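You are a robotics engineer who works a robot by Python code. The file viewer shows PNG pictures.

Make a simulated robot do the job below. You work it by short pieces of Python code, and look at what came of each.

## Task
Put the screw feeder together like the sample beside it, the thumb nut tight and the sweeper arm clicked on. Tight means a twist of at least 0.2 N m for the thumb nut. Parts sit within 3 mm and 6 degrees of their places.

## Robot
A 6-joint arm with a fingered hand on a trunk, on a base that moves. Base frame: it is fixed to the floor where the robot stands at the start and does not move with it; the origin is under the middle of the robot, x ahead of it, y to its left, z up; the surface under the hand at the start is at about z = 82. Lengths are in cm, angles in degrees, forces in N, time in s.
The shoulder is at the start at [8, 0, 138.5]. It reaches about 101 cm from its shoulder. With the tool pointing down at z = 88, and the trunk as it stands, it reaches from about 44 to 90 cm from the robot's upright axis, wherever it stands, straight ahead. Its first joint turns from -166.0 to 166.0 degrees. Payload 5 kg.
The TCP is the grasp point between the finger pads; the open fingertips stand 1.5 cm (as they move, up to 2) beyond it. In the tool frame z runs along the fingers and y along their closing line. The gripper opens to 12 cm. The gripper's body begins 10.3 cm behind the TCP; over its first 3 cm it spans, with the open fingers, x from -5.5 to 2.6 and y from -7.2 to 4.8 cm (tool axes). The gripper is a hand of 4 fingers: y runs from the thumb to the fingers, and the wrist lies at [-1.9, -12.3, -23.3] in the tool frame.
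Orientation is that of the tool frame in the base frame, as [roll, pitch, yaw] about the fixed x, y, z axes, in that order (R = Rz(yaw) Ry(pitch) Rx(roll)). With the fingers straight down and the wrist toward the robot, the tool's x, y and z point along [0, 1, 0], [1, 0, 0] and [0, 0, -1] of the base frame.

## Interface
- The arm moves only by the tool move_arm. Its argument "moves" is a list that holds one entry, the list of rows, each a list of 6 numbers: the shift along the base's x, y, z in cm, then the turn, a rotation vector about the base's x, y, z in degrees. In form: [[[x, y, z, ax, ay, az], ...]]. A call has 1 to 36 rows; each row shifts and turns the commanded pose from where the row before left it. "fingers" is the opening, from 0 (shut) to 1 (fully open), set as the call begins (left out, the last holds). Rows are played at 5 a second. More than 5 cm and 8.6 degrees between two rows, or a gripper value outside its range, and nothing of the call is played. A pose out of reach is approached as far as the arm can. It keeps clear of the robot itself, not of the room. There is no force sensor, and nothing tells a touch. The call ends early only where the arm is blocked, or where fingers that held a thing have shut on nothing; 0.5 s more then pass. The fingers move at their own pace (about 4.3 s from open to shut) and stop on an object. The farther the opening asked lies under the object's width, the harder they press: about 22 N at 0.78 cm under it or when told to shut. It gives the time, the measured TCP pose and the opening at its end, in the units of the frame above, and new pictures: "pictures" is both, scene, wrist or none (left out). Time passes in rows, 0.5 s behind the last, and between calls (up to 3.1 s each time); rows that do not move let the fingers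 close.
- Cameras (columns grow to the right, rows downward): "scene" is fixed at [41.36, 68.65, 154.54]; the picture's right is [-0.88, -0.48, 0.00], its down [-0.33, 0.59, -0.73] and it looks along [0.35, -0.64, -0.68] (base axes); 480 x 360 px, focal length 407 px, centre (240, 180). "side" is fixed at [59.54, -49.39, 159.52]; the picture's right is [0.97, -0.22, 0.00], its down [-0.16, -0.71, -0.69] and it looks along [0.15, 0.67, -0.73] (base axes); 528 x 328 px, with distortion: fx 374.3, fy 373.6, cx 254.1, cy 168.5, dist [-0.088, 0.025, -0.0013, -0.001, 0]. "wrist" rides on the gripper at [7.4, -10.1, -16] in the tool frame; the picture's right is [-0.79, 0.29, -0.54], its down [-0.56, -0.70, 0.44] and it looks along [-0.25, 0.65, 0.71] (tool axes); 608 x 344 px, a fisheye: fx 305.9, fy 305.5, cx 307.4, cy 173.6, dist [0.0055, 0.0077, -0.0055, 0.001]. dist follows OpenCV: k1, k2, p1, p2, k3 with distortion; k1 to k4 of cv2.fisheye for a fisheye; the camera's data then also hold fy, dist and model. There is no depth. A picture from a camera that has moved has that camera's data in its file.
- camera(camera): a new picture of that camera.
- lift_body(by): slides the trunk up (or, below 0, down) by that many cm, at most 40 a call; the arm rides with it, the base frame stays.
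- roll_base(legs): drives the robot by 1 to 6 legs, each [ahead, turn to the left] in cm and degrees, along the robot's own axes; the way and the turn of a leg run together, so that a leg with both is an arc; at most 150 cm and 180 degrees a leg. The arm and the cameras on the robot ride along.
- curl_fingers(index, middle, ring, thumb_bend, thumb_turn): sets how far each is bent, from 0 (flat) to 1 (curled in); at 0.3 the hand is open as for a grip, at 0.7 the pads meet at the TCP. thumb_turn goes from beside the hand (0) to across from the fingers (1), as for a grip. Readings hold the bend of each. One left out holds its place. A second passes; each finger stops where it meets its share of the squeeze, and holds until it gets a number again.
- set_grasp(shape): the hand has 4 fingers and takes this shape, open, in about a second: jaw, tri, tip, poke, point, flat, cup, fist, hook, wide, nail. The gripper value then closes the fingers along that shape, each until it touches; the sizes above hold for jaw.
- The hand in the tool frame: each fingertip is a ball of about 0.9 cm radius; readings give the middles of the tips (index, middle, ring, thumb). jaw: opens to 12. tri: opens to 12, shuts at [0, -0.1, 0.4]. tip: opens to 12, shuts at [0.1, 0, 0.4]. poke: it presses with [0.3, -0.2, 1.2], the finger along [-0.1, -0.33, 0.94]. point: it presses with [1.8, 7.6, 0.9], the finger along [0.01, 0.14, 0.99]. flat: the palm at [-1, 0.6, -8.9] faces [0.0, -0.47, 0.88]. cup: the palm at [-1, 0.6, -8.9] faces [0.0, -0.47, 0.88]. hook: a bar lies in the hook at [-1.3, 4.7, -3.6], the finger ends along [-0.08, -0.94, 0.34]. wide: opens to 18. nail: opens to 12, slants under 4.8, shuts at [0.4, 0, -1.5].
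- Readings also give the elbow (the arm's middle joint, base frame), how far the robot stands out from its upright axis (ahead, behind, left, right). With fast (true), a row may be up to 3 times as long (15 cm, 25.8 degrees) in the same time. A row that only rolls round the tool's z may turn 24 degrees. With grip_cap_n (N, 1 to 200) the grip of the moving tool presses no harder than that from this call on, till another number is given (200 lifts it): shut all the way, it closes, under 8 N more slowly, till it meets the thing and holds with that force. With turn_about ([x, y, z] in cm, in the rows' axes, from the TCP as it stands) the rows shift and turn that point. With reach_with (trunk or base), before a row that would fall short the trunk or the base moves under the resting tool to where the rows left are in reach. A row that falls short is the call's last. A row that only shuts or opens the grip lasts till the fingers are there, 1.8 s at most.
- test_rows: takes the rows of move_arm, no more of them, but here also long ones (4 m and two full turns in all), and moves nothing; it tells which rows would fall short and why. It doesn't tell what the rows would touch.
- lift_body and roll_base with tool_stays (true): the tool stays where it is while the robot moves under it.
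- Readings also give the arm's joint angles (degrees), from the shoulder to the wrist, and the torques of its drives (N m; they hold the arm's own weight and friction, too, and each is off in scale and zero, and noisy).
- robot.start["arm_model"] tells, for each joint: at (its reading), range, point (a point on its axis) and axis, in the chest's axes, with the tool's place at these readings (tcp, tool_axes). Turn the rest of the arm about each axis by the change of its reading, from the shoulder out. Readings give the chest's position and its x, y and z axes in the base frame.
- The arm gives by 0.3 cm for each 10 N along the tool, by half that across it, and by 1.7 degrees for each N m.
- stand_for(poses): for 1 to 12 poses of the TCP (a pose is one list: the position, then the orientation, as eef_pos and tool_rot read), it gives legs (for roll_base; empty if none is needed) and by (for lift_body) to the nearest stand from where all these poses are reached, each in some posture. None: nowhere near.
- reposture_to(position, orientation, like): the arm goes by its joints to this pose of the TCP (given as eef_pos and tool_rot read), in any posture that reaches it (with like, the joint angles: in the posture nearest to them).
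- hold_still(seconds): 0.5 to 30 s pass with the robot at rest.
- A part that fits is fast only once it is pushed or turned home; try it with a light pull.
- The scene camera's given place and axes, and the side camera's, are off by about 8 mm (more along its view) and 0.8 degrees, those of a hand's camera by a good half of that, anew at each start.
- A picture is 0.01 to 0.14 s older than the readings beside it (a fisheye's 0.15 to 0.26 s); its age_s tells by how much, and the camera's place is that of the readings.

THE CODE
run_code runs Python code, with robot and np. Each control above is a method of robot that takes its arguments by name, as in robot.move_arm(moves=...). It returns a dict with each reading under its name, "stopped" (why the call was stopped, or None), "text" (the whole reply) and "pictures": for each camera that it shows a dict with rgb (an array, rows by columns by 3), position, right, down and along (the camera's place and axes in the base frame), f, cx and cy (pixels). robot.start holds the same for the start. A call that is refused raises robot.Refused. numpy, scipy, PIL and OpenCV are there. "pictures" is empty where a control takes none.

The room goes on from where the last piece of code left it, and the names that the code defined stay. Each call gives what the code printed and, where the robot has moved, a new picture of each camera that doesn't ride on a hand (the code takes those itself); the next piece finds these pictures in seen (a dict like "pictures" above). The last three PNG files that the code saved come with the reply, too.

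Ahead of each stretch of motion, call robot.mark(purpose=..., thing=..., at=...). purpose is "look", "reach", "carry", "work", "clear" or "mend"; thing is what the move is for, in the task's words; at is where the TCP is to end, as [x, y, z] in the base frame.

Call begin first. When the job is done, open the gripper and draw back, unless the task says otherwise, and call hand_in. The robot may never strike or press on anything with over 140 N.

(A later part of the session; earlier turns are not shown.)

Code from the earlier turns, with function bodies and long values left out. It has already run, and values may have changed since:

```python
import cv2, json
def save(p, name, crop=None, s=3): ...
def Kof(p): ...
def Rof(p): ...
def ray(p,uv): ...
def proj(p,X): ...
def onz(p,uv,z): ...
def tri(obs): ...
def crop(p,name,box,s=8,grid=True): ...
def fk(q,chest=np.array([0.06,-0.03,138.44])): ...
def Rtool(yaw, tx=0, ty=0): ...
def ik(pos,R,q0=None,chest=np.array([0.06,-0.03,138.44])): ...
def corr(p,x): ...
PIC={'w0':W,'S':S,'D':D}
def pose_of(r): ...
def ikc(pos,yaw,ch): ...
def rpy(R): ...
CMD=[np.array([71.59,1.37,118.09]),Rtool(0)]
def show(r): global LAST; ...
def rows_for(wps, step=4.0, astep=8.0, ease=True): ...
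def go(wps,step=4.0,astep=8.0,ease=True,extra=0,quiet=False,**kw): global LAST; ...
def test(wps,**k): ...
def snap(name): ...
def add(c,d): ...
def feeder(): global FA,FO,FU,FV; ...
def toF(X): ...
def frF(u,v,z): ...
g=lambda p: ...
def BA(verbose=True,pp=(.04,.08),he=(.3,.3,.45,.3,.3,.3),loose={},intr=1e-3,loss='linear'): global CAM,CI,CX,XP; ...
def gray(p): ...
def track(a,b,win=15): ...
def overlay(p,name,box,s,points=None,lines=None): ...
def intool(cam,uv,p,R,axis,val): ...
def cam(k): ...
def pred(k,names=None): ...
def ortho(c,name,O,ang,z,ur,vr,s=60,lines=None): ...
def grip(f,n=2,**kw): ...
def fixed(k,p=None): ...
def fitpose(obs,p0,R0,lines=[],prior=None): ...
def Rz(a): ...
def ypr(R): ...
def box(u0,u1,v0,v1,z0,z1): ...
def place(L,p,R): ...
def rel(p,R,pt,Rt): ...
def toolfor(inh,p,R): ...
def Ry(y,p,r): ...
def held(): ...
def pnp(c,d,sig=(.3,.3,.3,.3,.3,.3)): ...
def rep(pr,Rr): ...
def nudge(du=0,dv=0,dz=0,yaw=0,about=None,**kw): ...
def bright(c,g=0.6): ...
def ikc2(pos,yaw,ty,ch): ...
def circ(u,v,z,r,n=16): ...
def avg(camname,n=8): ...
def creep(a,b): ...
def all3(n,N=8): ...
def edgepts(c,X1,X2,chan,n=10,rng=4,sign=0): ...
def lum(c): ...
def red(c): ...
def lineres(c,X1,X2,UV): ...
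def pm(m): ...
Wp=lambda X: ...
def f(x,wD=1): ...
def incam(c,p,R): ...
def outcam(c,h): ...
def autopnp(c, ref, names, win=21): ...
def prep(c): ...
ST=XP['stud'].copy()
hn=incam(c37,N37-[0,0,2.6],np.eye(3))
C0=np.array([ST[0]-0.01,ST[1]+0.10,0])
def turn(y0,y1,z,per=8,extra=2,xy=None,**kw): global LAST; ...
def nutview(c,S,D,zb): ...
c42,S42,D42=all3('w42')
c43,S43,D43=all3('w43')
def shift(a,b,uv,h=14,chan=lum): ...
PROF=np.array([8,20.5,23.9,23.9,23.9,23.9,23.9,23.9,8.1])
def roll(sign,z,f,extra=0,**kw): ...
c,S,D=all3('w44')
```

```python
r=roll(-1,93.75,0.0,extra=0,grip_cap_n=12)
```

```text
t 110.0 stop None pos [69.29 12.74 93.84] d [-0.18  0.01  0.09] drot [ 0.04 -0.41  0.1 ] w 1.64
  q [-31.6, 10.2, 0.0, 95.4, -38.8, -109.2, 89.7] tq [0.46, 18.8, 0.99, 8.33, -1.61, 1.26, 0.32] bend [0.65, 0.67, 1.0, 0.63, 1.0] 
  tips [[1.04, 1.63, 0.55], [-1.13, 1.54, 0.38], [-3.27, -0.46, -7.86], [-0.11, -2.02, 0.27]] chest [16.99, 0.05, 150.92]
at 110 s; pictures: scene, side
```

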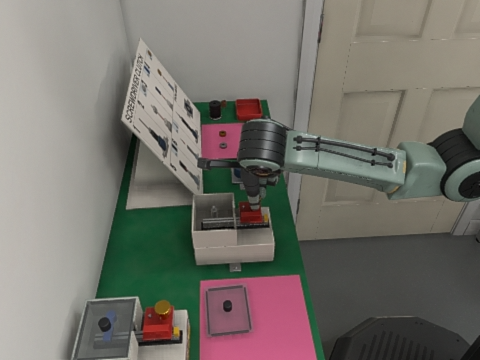

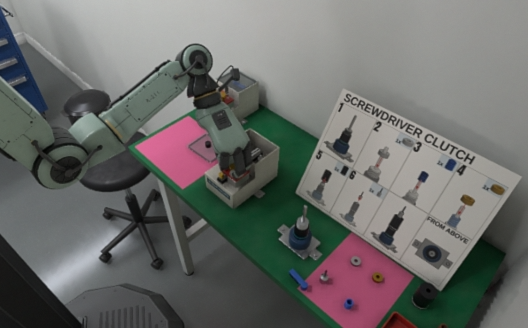

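```python
c,S,D=all3('w45')
r=roll(+1,93.75,0.28,extra=1)
c,S,D=all3('w46');nutview(c,S,D,91.3)
from PIL import Image
def pair(a,b,box,s,f):
    ims=[Image.fromarray(np.clip(PIC[k]['rgb'],0,255).astype(np.uint8)).crop(box).resize(((box[2]-box[0])*s,(box[3]-box[1])*s),Image.BICUBIC) for k in (a,b)]
    o=Image.new('RGB',(ims[0].width*2,ims[0].height));o.paste(ims[0],(0,0));o.paste(ims[1],(ims[0].width,0));o.save(f)
pair('w44','w46',(255,180,345,280),8,'b.png')
pair('w43','w45',(255,180,345,280),8,'c.png')
```

```text
t 114.4 stop None pos [69.46 12.57 93.82] d [-0.01 -0.16  0.07] drot [0.19 0.07 0.2 ] w 3.42
  q [-1.9, 18.5, 0.0, 83.8, 37.9, -110.9, -97.2] tq [-0.33, 18.43, 0.29, 7.48, 1.08, -0.42, 0.05] bend [0.59, 0.59, 0.95, 0.59, 1.0] 
  tips [[1.16, 2.57, 0.52], [-1.2, 2.61, 0.42], [-3.27, -0.84, -6.56], [0.0, -2.69, 0.31]] chest [17.04, 0.05, 150.92]
at 114 s; pictures: scene, side, a.png, b.png, c.png
```

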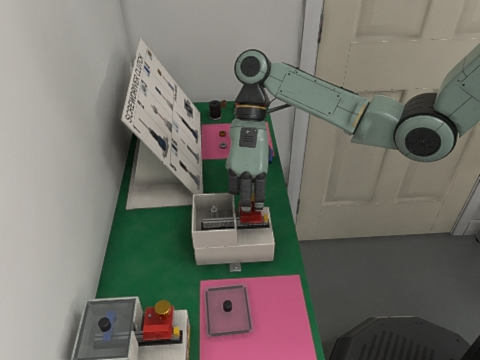

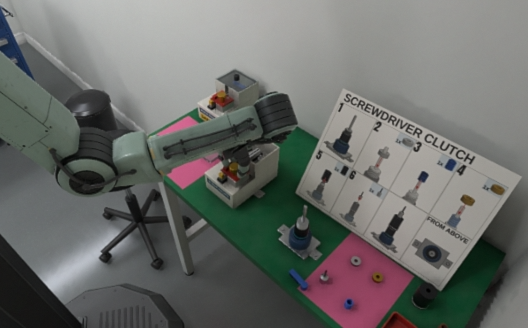

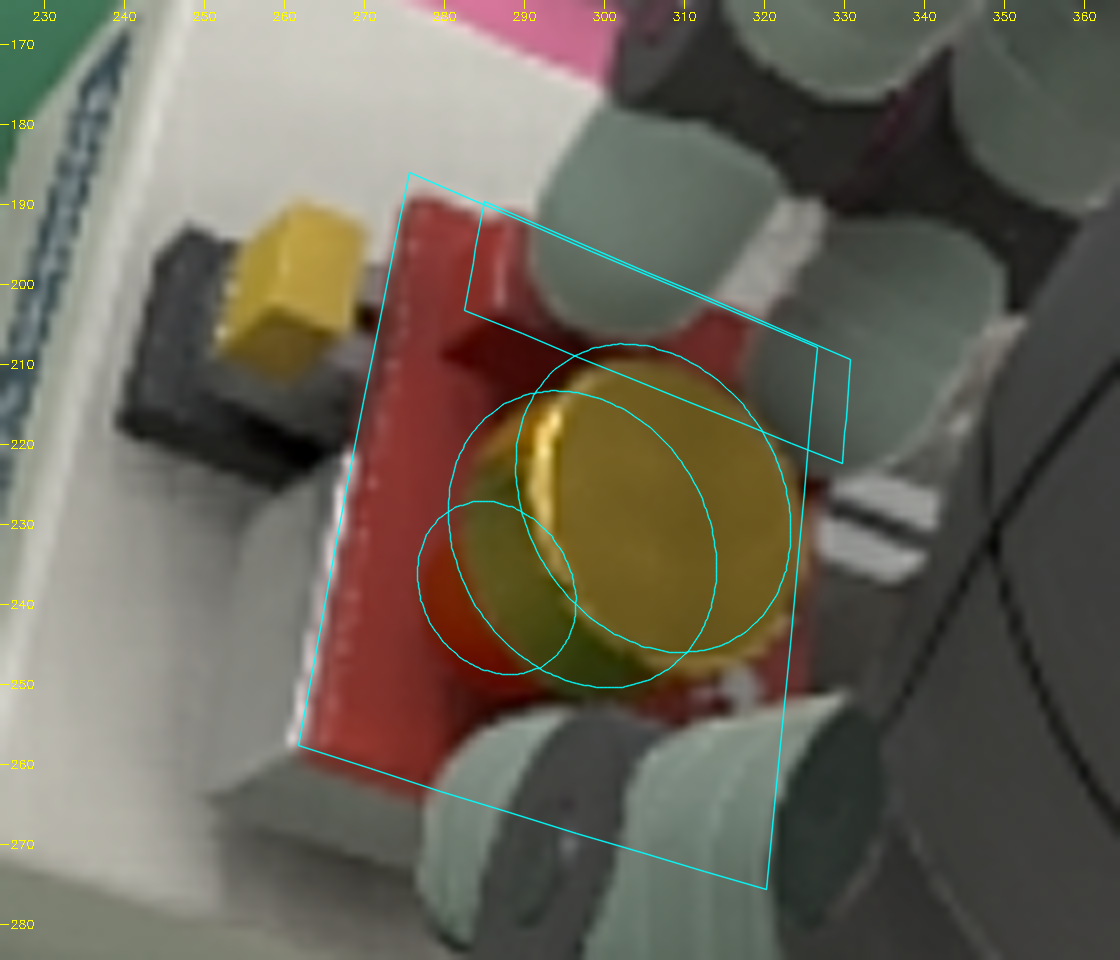

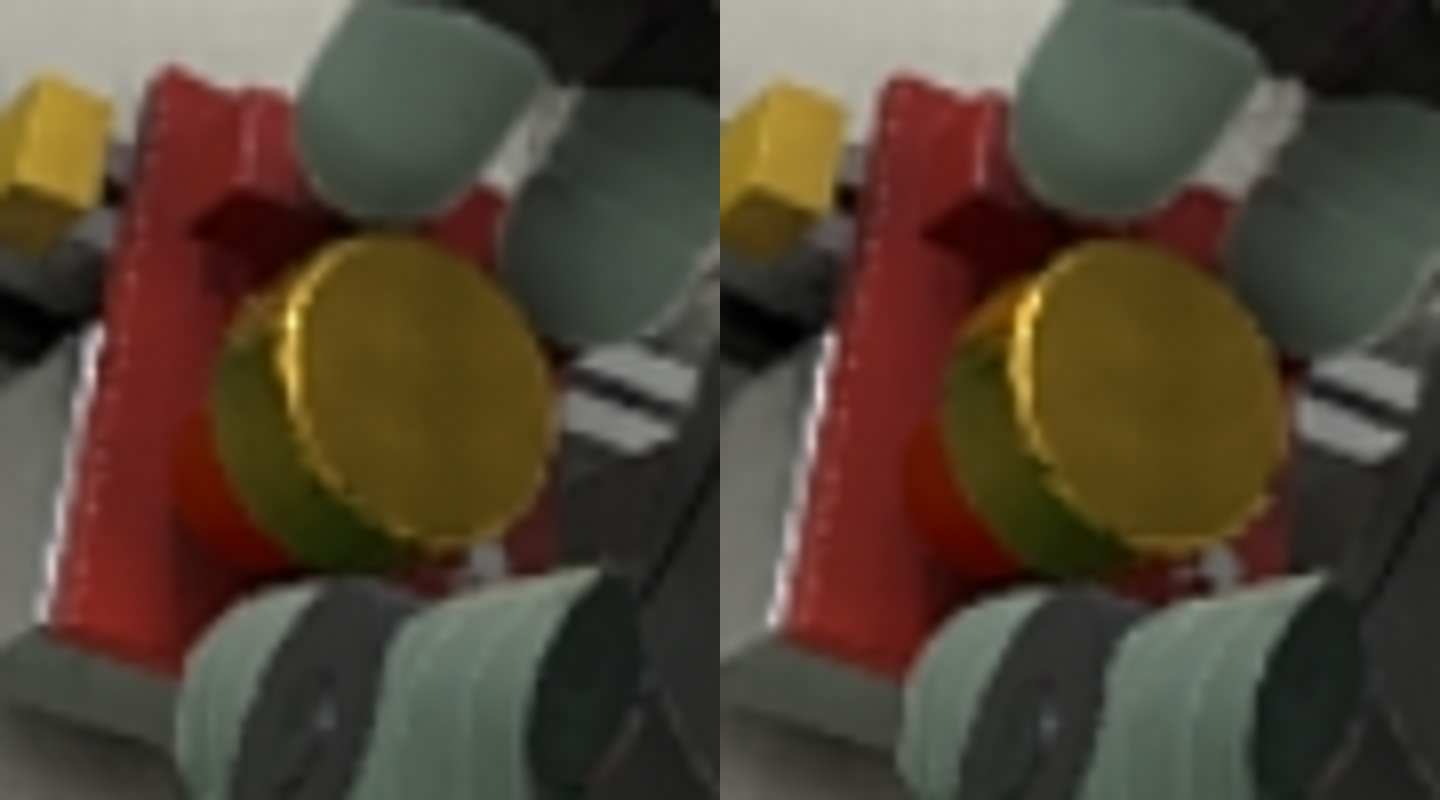

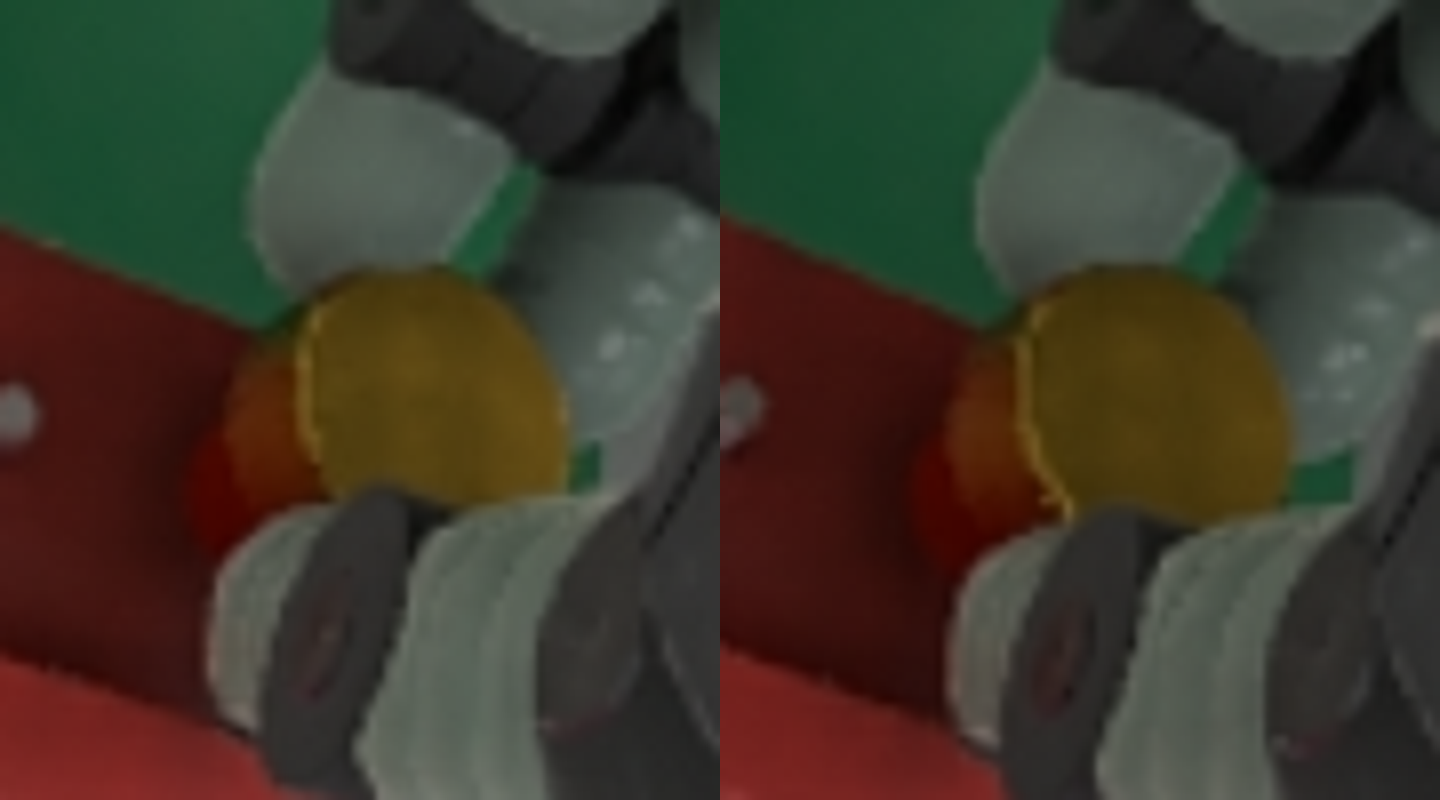

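```python
def gch(a):
    a=a['rgb'] if isinstance(a,dict) else a
    return a[...,1].astype(np.float32)
def nutdrop(a,b):
    A,B=PIC[a]['rgb'],PIC[b]['rgb']
    s1=shift(A,B,(262,203),14,gch);s2=shift(A,B,(264,240),12,gch);s3=shift(A,B,(333,230),7,gch)
    n=shift(A,B,(297,230),14,gch)
    return s1,s2,s3,n
print(nutdrop('w44','w46'))
print(proj(c,np.array([np.r_[ST[:2],94.1],np.r_[ST[:2],93.1]])))
def nutmask(k):
    a=PIC[k]['rgb'].astype(float)[200:258,270:332]
    a=cv2.resize(a,None,fx=8,fy=8,interpolation=cv2.INTER_CUBIC)
    m=(a[...,1]-a[...,2]>22)&(a[...,1]>0.5*a[...,0])
    n,l,st,ce=cv2.connectedComponentsWithStats(m.astype(np.uint8));i=1+np.argmax(st[1:,4])
    return ce[i]/8+[270,200],st[i,4]/64
print(nutmask('w44'),nutmask('w46'))
```

```text
(array([1.79, 0.65]), array([1.37, 2.53]), array([1.63, 1.  ]), array([1.39, 0.96]))
[[308.38 225.4 ]
 [300.09 230.19]]
(array([302.89, 230.45]), np.float64(1429.1875)) (array([304.27, 231.26]), np.float64(1414.828125))
at 114 s; pictures: none, as the robot has not moved
```

```python
r=roll(-1,93.70,0.0,extra=0,grip_cap_n=12)
c,S,D=all3('w47')
pair('w45','w47',(245,170,365,290),6,'c.png')
```

```text
t 118.5 stop None pos [69.11 12.62 93.79] d [-0.36 -0.11  0.09] drot [0.06 0.13 0.4 ] w 1.48
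  q [-31.6, 10.3, 0.0, 95.3, -38.7, -109.2, 89.2] tq [0.06, 17.98, 1.08, 8.11, -1.47, 1.45, 0.31] bend [0.65, 0.66, 1.0, 0.64, 1.0] 
  tips [[1.16, 1.56, 0.51], [-1.13, 1.49, 0.44], [-3.32, -0.5, -7.82], [-0.13, -1.99, 0.27]] chest [16.98, 0.07, 150.93]
at 118 s; pictures: scene, side, c.png
```

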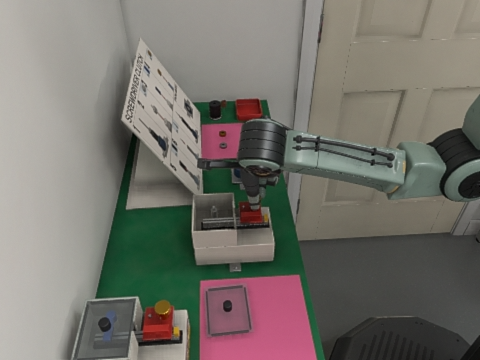

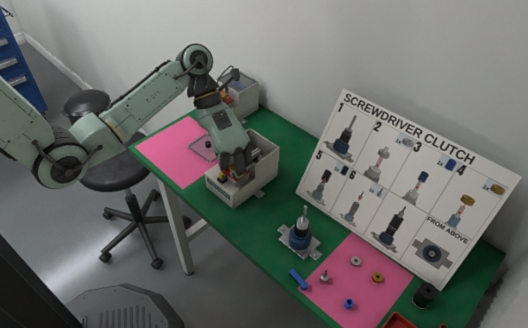

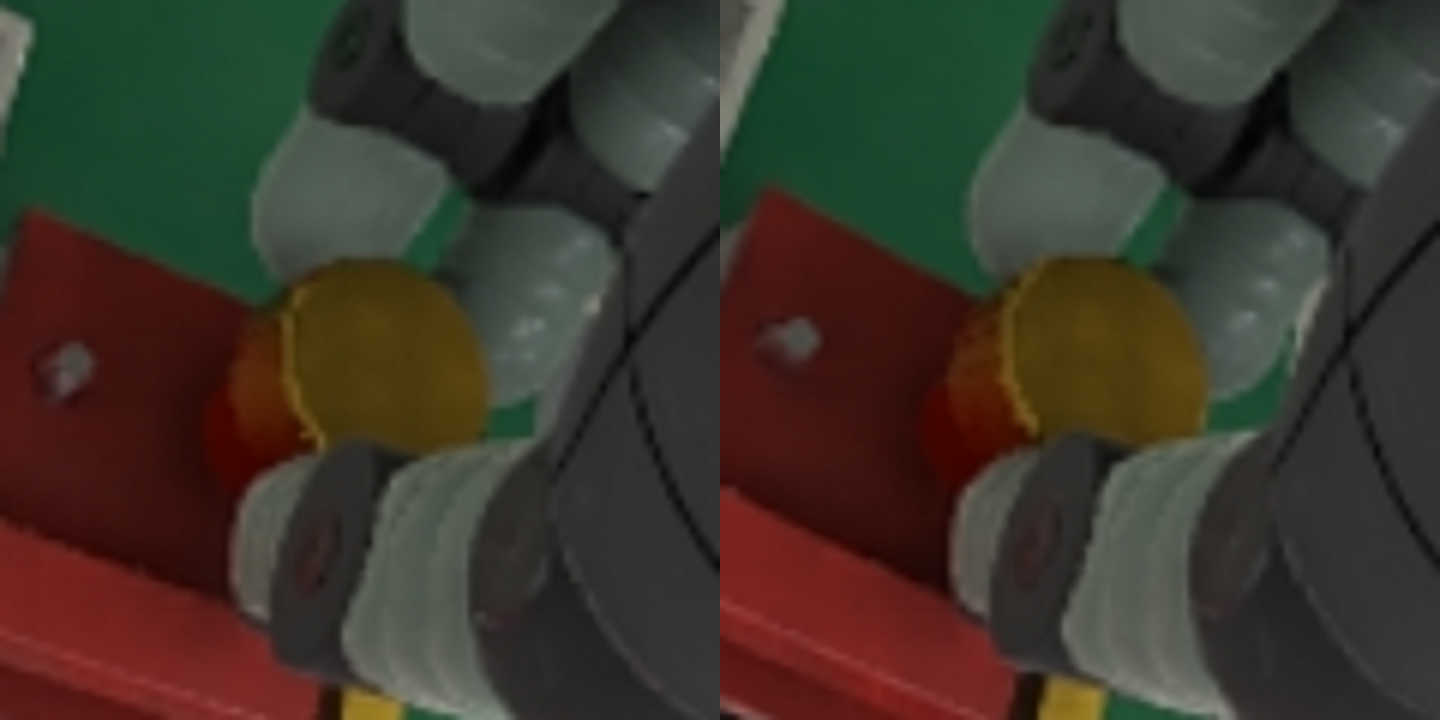

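```python
c,S,D=all3('w47')
pair('w45','w47',(200,140,380,320),4,'c.png')
r=robot.camera(camera='wrist');print(r['text'])
```

```text
taken
at 118 s; pictures: c.png
```

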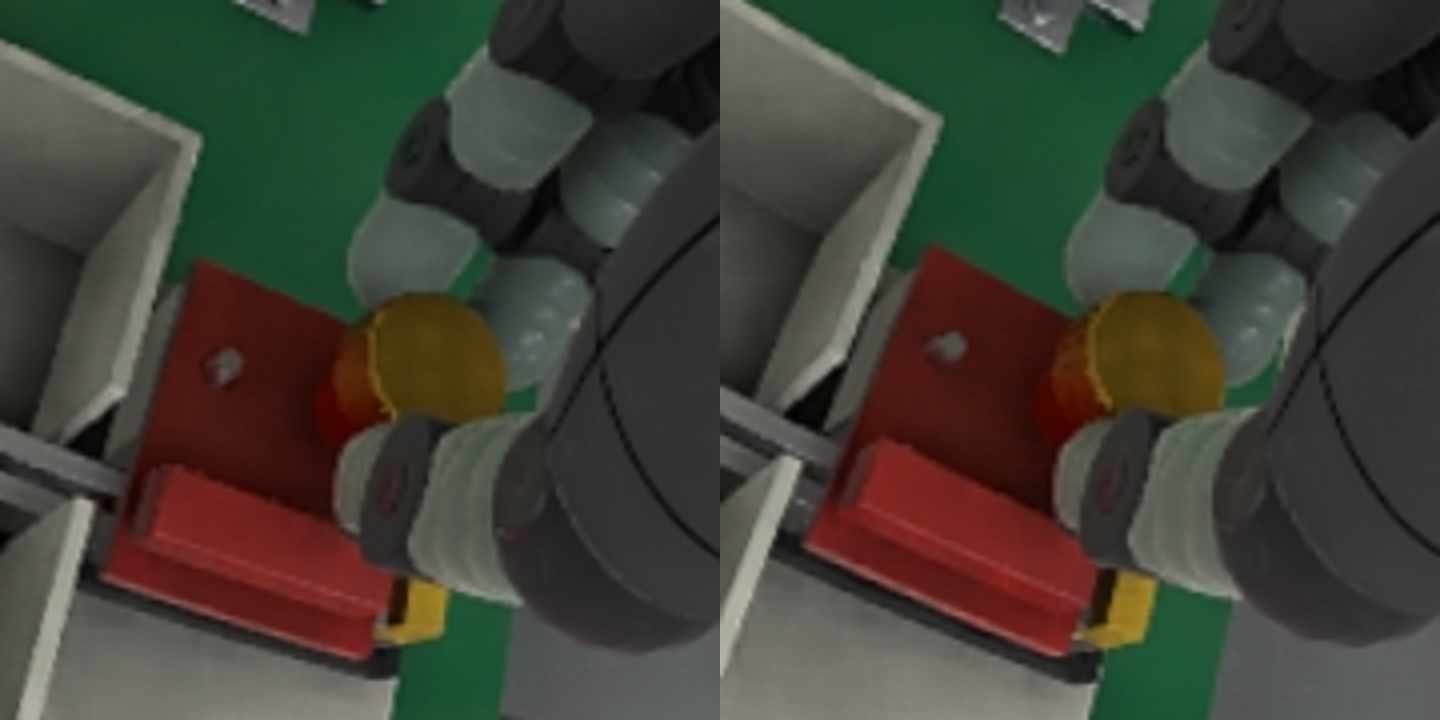

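```python
z=93.70;k=48
for i in range(3):
    r=roll(+1,z,0.28,extra=1)
    c,S,D=all3('w%d'%k,4);print('  drop',nutdrop('w44','w%d'%k),nutmask('w%d'%k));k+=1
    z-=0.05
    r=roll(-1,z,0.0,extra=1,grip_cap_n=12)
    c,S,D=all3('w%d'%k,4);k+=1
    if r['stopped'] or r['joint torques'][6]>0.43: break
pair('w45','w%d'%(k-1),(245,170,365,290),6,'c.png')
pair('w44','w%d'%(k-2),(245,170,365,290),6,'b.png')
```

```text
t 122.8 stop None pos [69.25 12.62 93.82] d [-0.22 -0.11  0.12] drot [ 0.29 -0.21  0.2 ] w 3.22
  q [-1.9, 18.3, 0.0, 84.2, 37.9, -110.7, -97.2] tq [-0.48, 19.2, 0.41, 8.53, 0.96, -0.57, 0.12] bend [0.58, 0.59, 0.95, 0.59, 1.0] 
  tips [[1.17, 2.55, 0.49], [-1.06, 2.55, 0.51], [-3.36, -0.8, -6.66], [-0.05, -2.7, 0.37]] chest [17.02, 0.06, 150.92]
  drop (array([ 1.08, -0.56]), array([0.06, 4.01]), array([1.21, 0.15]), array([0.53, 0.88])) (array([303.46, 230.73]), np.float64(1421.625))
t 126.7 stop None pos [69.31 12.56 93.78] d [-0.16 -0.17  0.13] drot [-0.03 -0.22 -0.1 ] w 1.33
  q [-31.6, 10.3, 0.0, 95.2, -38.8, -109.1, 89.7] tq [0.47, 17.94, 0.38, 8.24, -1.52, 1.17, 0.29] bend [0.65, 0.66, 1.0, 0.64, 1.0] 
  tips [[1.22, 1.41, 0.56], [-1.14, 1.54, 0.46], [-3.31, -0.49, -7.86], [-0.21, -2.04, 0.44]] chest [16.9, -0.02, 151.04]
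t 131.2 stop None pos [69.37 12.72 93.8 ] d [-0.1  -0.01  0.15] drot [ 0.22 -0.03  0.1 ] w 3.43
  q [-1.9, 18.4, 0.0, 83.9, 37.9, -110.7, -97.2] tq [-0.89, 19.61, 0.59, 7.71, 0.89, -0.53, 0.13] bend [0.58, 0.59, 0.95, 0.58, 1.0] 
  tips [[1.11, 2.54, 0.51], [-1.08, 2.62, 0.51], [-3.31, -0.93, -6.65], [0.04, -2.77, 0.3]] chest [16.99, -0.14, 150.91]
  drop (array([2.25, 1.38]), array([1.47, 6.51]), array([2.05, 1.43]), array([1.45, 2.4 ])) (array([304.44, 232.66]), np.float64(1406.25))
t 135.2 stop None pos [69.35 12.53 93.73] d [-0.12 -0.2   0.13] drot [-0.03 -0.22  0.1 ] w 1.55
  q [-31.5, 10.3, 0.0, 95.1, -38.7, -109.1, 89.5] tq [1.3, 19.64, 0.56, 8.84, -2.16, 1.22, 0.44] bend [0.66, 0.67, 1.0, 0.64, 1.0] 
  tips [[1.13, 1.69, 0.45], [-1.19, 1.53, 0.57], [-3.4, -0.5, -7.8], [-0.1, -1.99, 0.47]] chest [16.84, -0.06, 150.91]
at 135 s; pictures: scene, side, c.png, b.png
```

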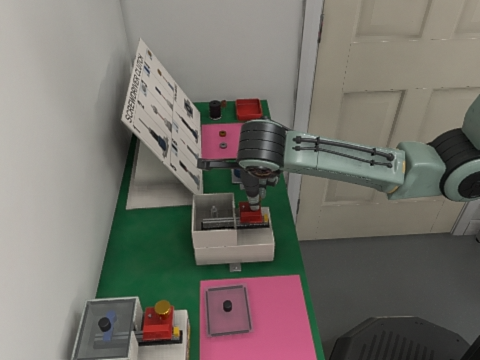

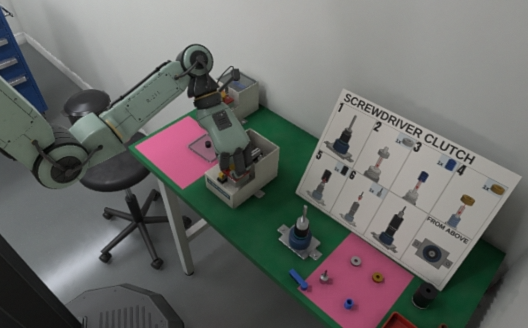

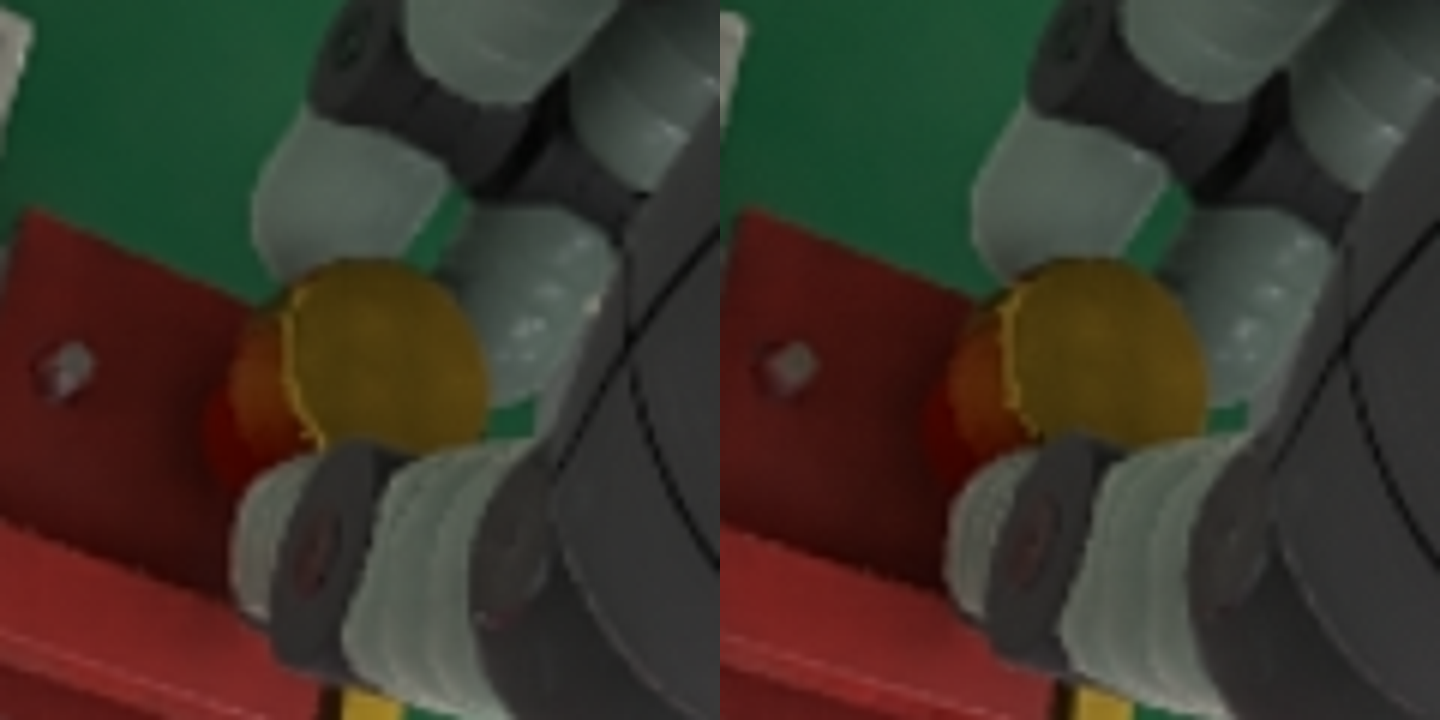

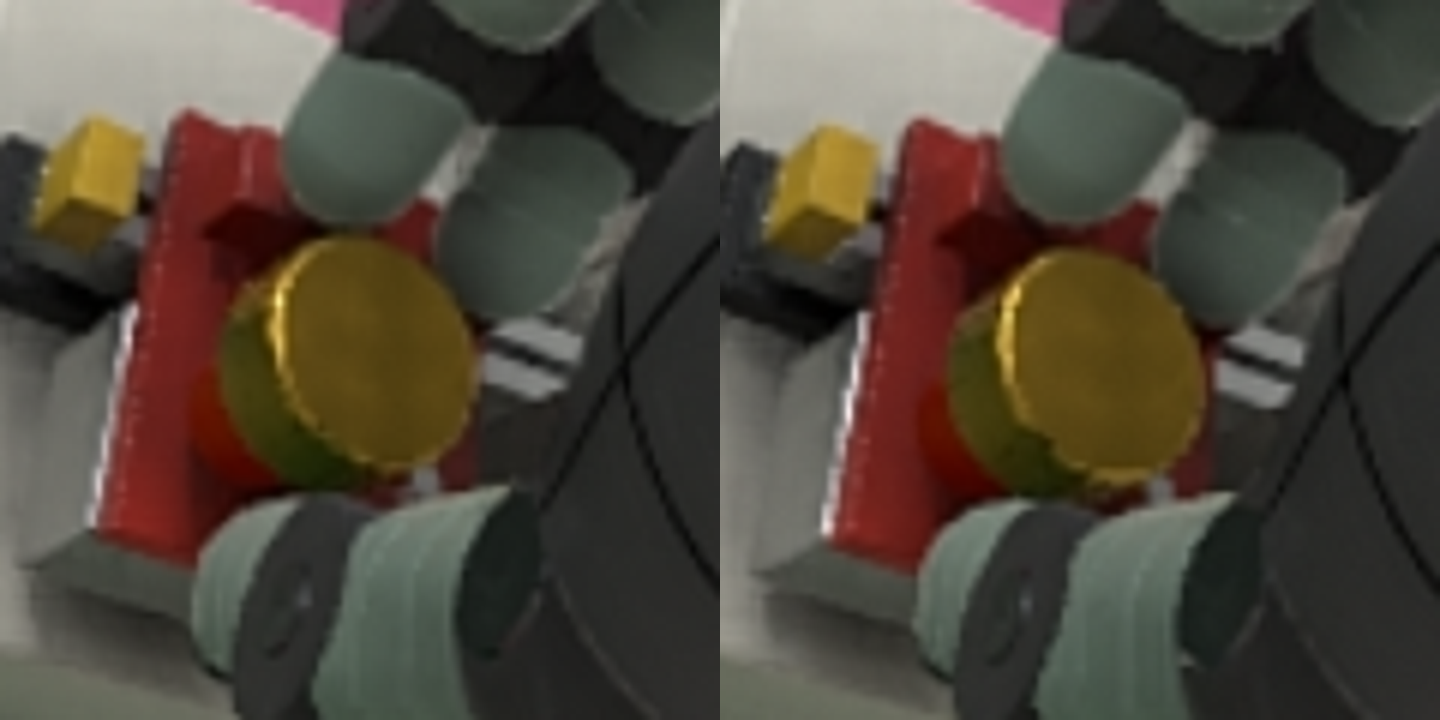

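```python
def strip(keys,box,s,f):
    ims=[Image.fromarray(np.clip(255*(PIC[k]['rgb']/255.)**.8,0,255).astype(np.uint8)).crop(box).resize(((box[2]-box[0])*s,(box[3]-box[1])*s),Image.BICUBIC) for k in keys]
    w,h=ims[0].size;nc=3;nr=(len(ims)+2)//3
    o=Image.new('RGB',(w*nc,h*nr))
    for i,m in enumerate(ims): o.paste(m,(w*(i%nc),h*(i//nc)))
    o.save(f)
print(k,z)
r=roll(+1,z,0.28,extra=1)
c,S,D=all3('w%d'%k,4);print('  drop',nutdrop('w44','w%d'%k),nutmask('w%d'%k));k+=1
strip(['w%d'%i for i in range(44,k,2)],(270,200,332,258),8,'b.png')
```

```text
52 93.60000000000001
t 139.7 stop None pos [69.41 12.74 93.72] d [-0.06  0.01  0.12] drot [0.32 0.01 0.2 ] w 3.48
  q [-1.9, 18.4, 0.0, 83.7, 37.9, -110.5, -97.3] tq [0.1, 19.75, 1.33, 7.36, 1.06, -0.39, 0.09] bend [0.59, 0.59, 0.95, 0.58, 1.0] 
  tips [[1.17, 2.6, 0.49], [-1.11, 2.57, 0.41], [-3.27, -0.78, -6.56], [0.01, -2.7, 0.21]] chest [16.93, 0.02, 150.9]
  drop (array([1.98, 1.08]), array([1.44, 5.14]), array([2.2 , 1.25]), array([0.66, 2.51])) (array([303.79, 232.3 ]), np.float64(1409.96875))
at 140 s; pictures: scene, side, b.png
```

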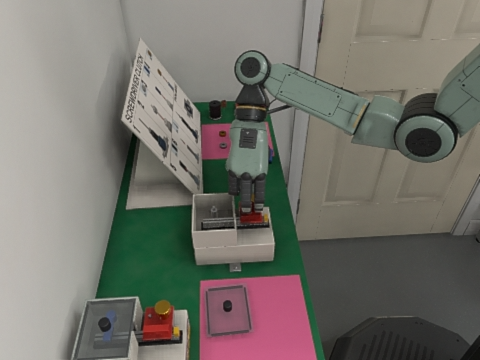

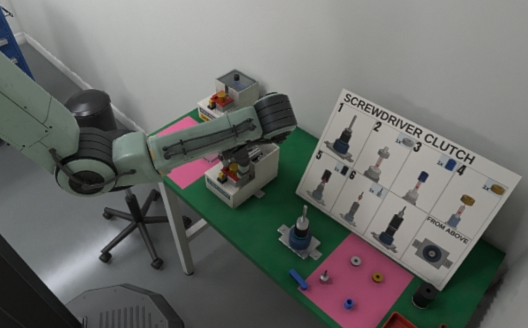

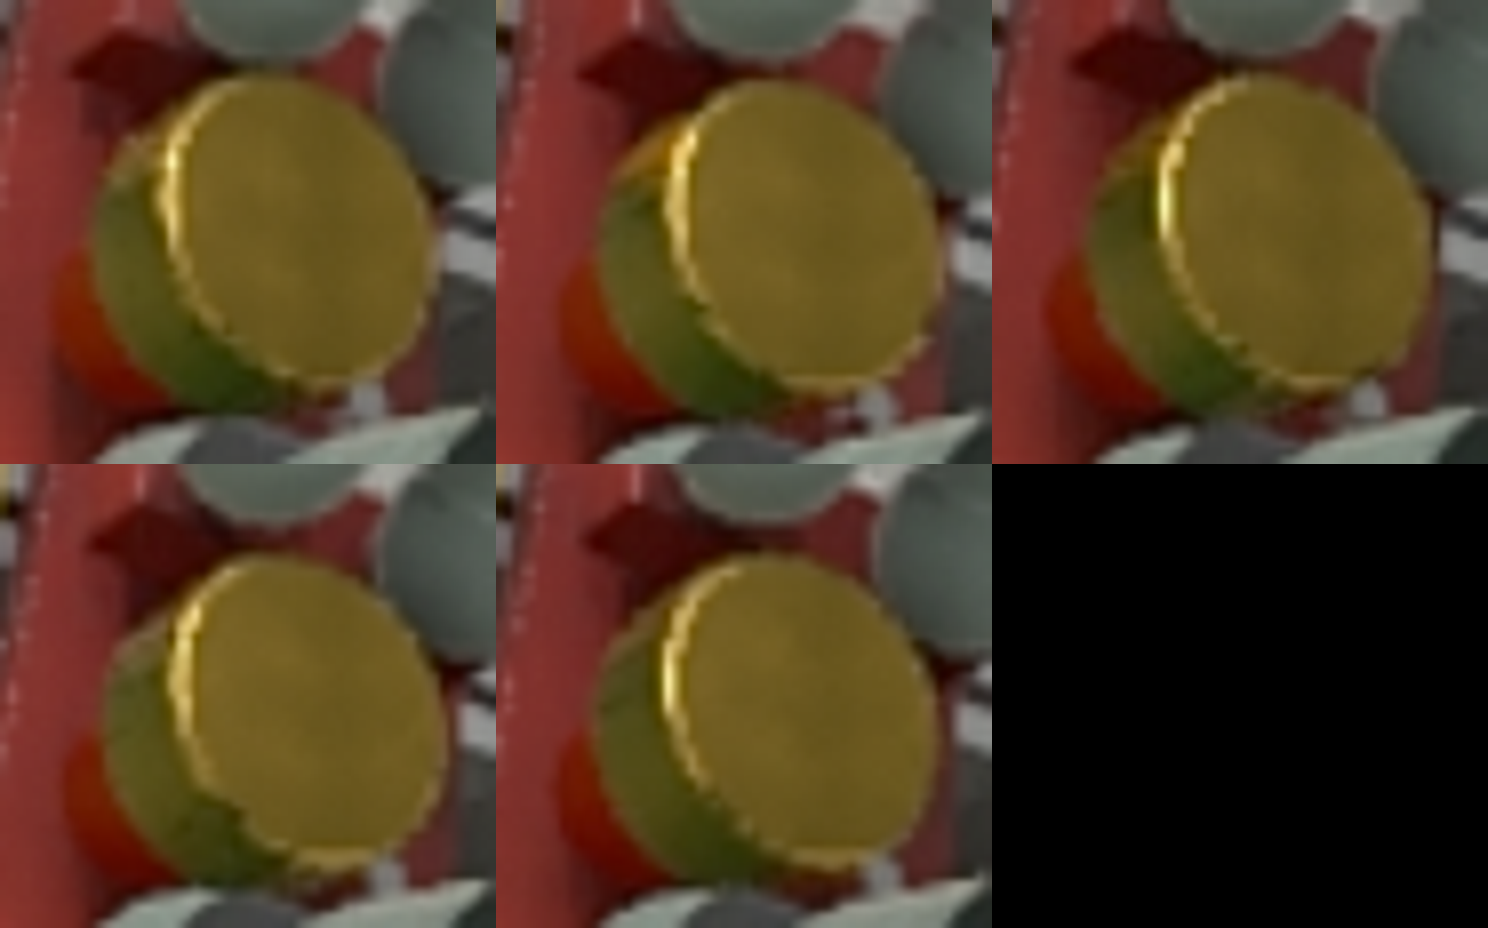

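```python
def dropcm(kk):
    s1,s2,s3,n=nutdrop('w44',kk);m=nutmask(kk)[0]-nutmask('w44')[0];ref=(s1+s3)/2;e=np.array([-8.29,4.79])
    return round(float((n-ref)@e/(e@e)),3),round(float((m-ref)@e/(e@e)),3)
print([dropcm('w%d'%i) for i in range(46,k,2)])
for i in range(3):
    z-=0.03
    r=roll(-1,z,0.0,extra=1,grip_cap_n=16)
    c,S,D=all3('w%d'%k,4);k+=1
    if r['stopped'] or r['joint torques'][6]>0.5: break
    r=roll(+1,z,0.28,extra=1)
    c,S,D=all3('w%d'%k,4);print('  drop',dropcm('w%d'%k));k+=1
strip(['w%d'%i for i in range(44,k,2)][-6:],(270,200,332,258),8,'b.png')
strip(['w%d'%i for i in range(45,k,2)][-6:],(250,180,350,280),5,'c.png')
```

```text
[(0.036, 0.029), (0.112, 0.078), (0.115, 0.097), (0.2, 0.144)]
t 143.8 stop None pos [69.27 12.61 93.67] d [-0.2  -0.12  0.1 ] drot [-0.15 -0.16  0.4 ] w 1.74
  q [-31.7, 10.1, 0.0, 95.2, -38.8, -108.9, 89.4] tq [0.32, 18.83, 1.12, 9.01, -1.48, 1.92, 0.34] bend [0.65, 0.67, 1.0, 0.63, 1.0] 
  tips [[1.13, 1.59, 0.34], [-1.19, 1.47, 0.38], [-3.27, -0.44, -7.81], [-0.16, -1.92, 0.33]] chest [16.88, 0.03, 151.05]
t 148.0 stop None pos [69.23 12.72 93.7 ] d [-0.24 -0.01  0.13] drot [ 0.22 -0.02  0.3 ] w 3.61
  q [-1.9, 18.5, 0.0, 83.6, 37.9, -110.7, -97.4] tq [-0.7, 19.41, 0.85, 7.46, 0.89, -0.46, 0.1] bend [0.59, 0.59, 0.95, 0.58, 1.0] 
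  tips [[1.12, 2.63, 0.41], [-1.16, 2.6, 0.35], [-3.31, -0.9, -6.61], [0.01, -2.72, 0.27]] chest [16.96, 0.01, 150.94]
  drop (0.197, 0.191)
t 152.4 stop None pos [69.26 12.59 93.58] d [-0.21 -0.14  0.04] drot [0.15 0.16 0.1 ] w 1.78
  q [-31.5, 10.3, 0.0, 95.0, -38.5, -109.1, 89.6] tq [0.6, 18.41, 0.8, 7.74, -1.7, 1.43, 0.42] bend [0.66, 0.67, 1.0, 0.63, 1.0] 
  tips [[1.12, 1.63, 0.43], [-1.15, 1.51, 0.39], [-3.34, -0.48, -7.86], [-0.08, -1.9, 0.27]] chest [16.88, 0.05, 150.96]
t 156.6 stop None pos [69.36 12.67 93.56] d [-0.11 -0.06  0.02] drot [ 0.33 -0.31  0.2 ] w 3.51
  q [-2.0, 18.3, 0.0, 83.7, 37.7, -110.4, -97.4] tq [-0.19, 19.42, 0.41, 7.08, 0.88, -0.47, 0.11] bend [0.59, 0.59, 0.95, 0.58, 1.0] 
  tips [[1.09, 2.5, 0.41], [-1.08, 2.62, 0.37], [-3.32, -0.93, -6.56], [0.02, -2.73, 0.27]] chest [17.01, -0.03, 150.86]
Traceback (most recent call last):
  File "code92", line 11, in <module>
    c,S,D=all3('w%d'%k,4);print('  drop',dropcm('w%d'%k));k+=1
                                         ~~~~~~^^^^^^^^^
  File "code92", line 2, in dropcm
    s1,s2,s3,n=nutdrop('w44',kk);m=nutmask(kk)[0]-nutmask('w44')[0];ref=(s1+s3)/2;e=np.array([-8.29,4.79])
               ~~~~~~~^^^^^^^^^^
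  File "code87", line 6, in nutdrop
    s1=shift(A,B,(262,203),14,gch);s2=shift(A,B,(264,240),12,gch);s3=shift(A,B,(333,230),7,gch)
                                                                     ~~~~~^^^^^^^^^^^^^^^^^^^^^
  File "code82", line 7, in shift
    cc,w=cv2.findTransformECC(A,Bf,w,cv2.MOTION_TRANSLATION,(3,100,1e-5),None,1);return np.round(w[:,2]-[int(uv[0])-h,int(uv[1])-h],2)
         ~~~~~~~~~~~~~~~~~~~~^^^^^^^^^^^^^^^^^^^^^^^^^^^^^^^^^^^^^^^^^^^^^^^^^^^
cv2.error: OpenCV(4.12.0) /io/opencv/modules/video/src/ecc.cpp:589: error: (-7:Iterations do not converge) The algorithm stopped before its convergence. The correlation is going to be minimized. Images may be uncorrelated or non-overlapped in function 'findTransformECC'
at 157 s; pictures: scene, side
```

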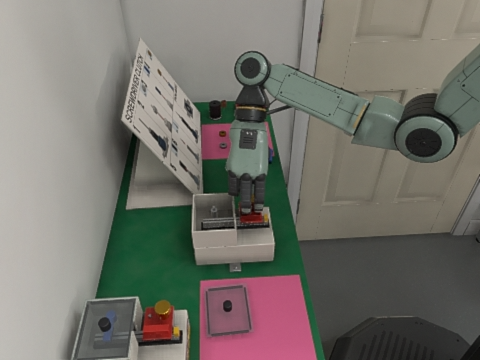

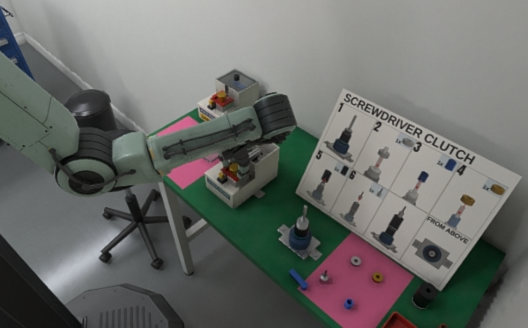

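```python
def tm(A,B,uv,h,R=8,s=8):
    u,v=uv;T=cv2.resize(A[v-h:v+h,u-h:u+h].astype(np.float32),None,fx=s,fy=s,interpolation=cv2.INTER_CUBIC)
    I=cv2.resize(B[v-h-R:v+h+R,u-h-R:u+h+R].astype(np.float32),None,fx=s,fy=s,interpolation=cv2.INTER_CUBIC)
    m=cv2.matchTemplate(I,T,cv2.TM_CCOEFF_NORMED);_,q,_,l=cv2.minMaxLoc(m);return np.array(l)/s-R
def dropcm(kk):
    A,B=PIC['w44']['rgb'],PIC[kk]['rgb']
    s1=tm(A,B,(262,203),14);s3=tm(A,B,(334,230),6);n=tm(A,B,(297,230),14)
    m=nutmask(kk)[0]-nutmask('w44')[0];ref=(s1+s3)/2;e=np.array([-8.29,4.79])
    return s1,s3,round(float((n-ref)@e/(e@e)),3),round(float((m-ref)@e/(e@e)),3)
k+=1
for i in range(46,k,2): print(i,dropcm('w%d'%i))
strip(['w%d'%i for i in range(44,k,2)][-6:],(270,200,332,258),8,'b.png')
strip(['w%d'%i for i in range(45,k,2)][-6:],(250,180,350,280),5,'c.png')
pair('w44','w%d'%(k-1),(245,170,365,290),6,'a.png')
```

```text
46 (array([1.75, 0.62]), array([1.62, 1.  ]), 0.038, 0.028)
48 (array([ 1.12, -0.5 ]), array([1.12, 0.12]), 0.123, 0.075)
50 (array([2.25, 1.38]), array([1.88, 1.38]), 0.121, 0.09)
52 (array([2., 1.]), array([2.  , 1.12]), 0.199, 0.141)
54 (array([ 1.75, -0.12]), array([1.62, 0.25]), 0.192, 0.186)
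56 (array([ 1.62, -1.  ]), array([ 2.25, -1.25]), 0.257, 0.222)
at 157 s; pictures: b.png, c.png, a.png
```

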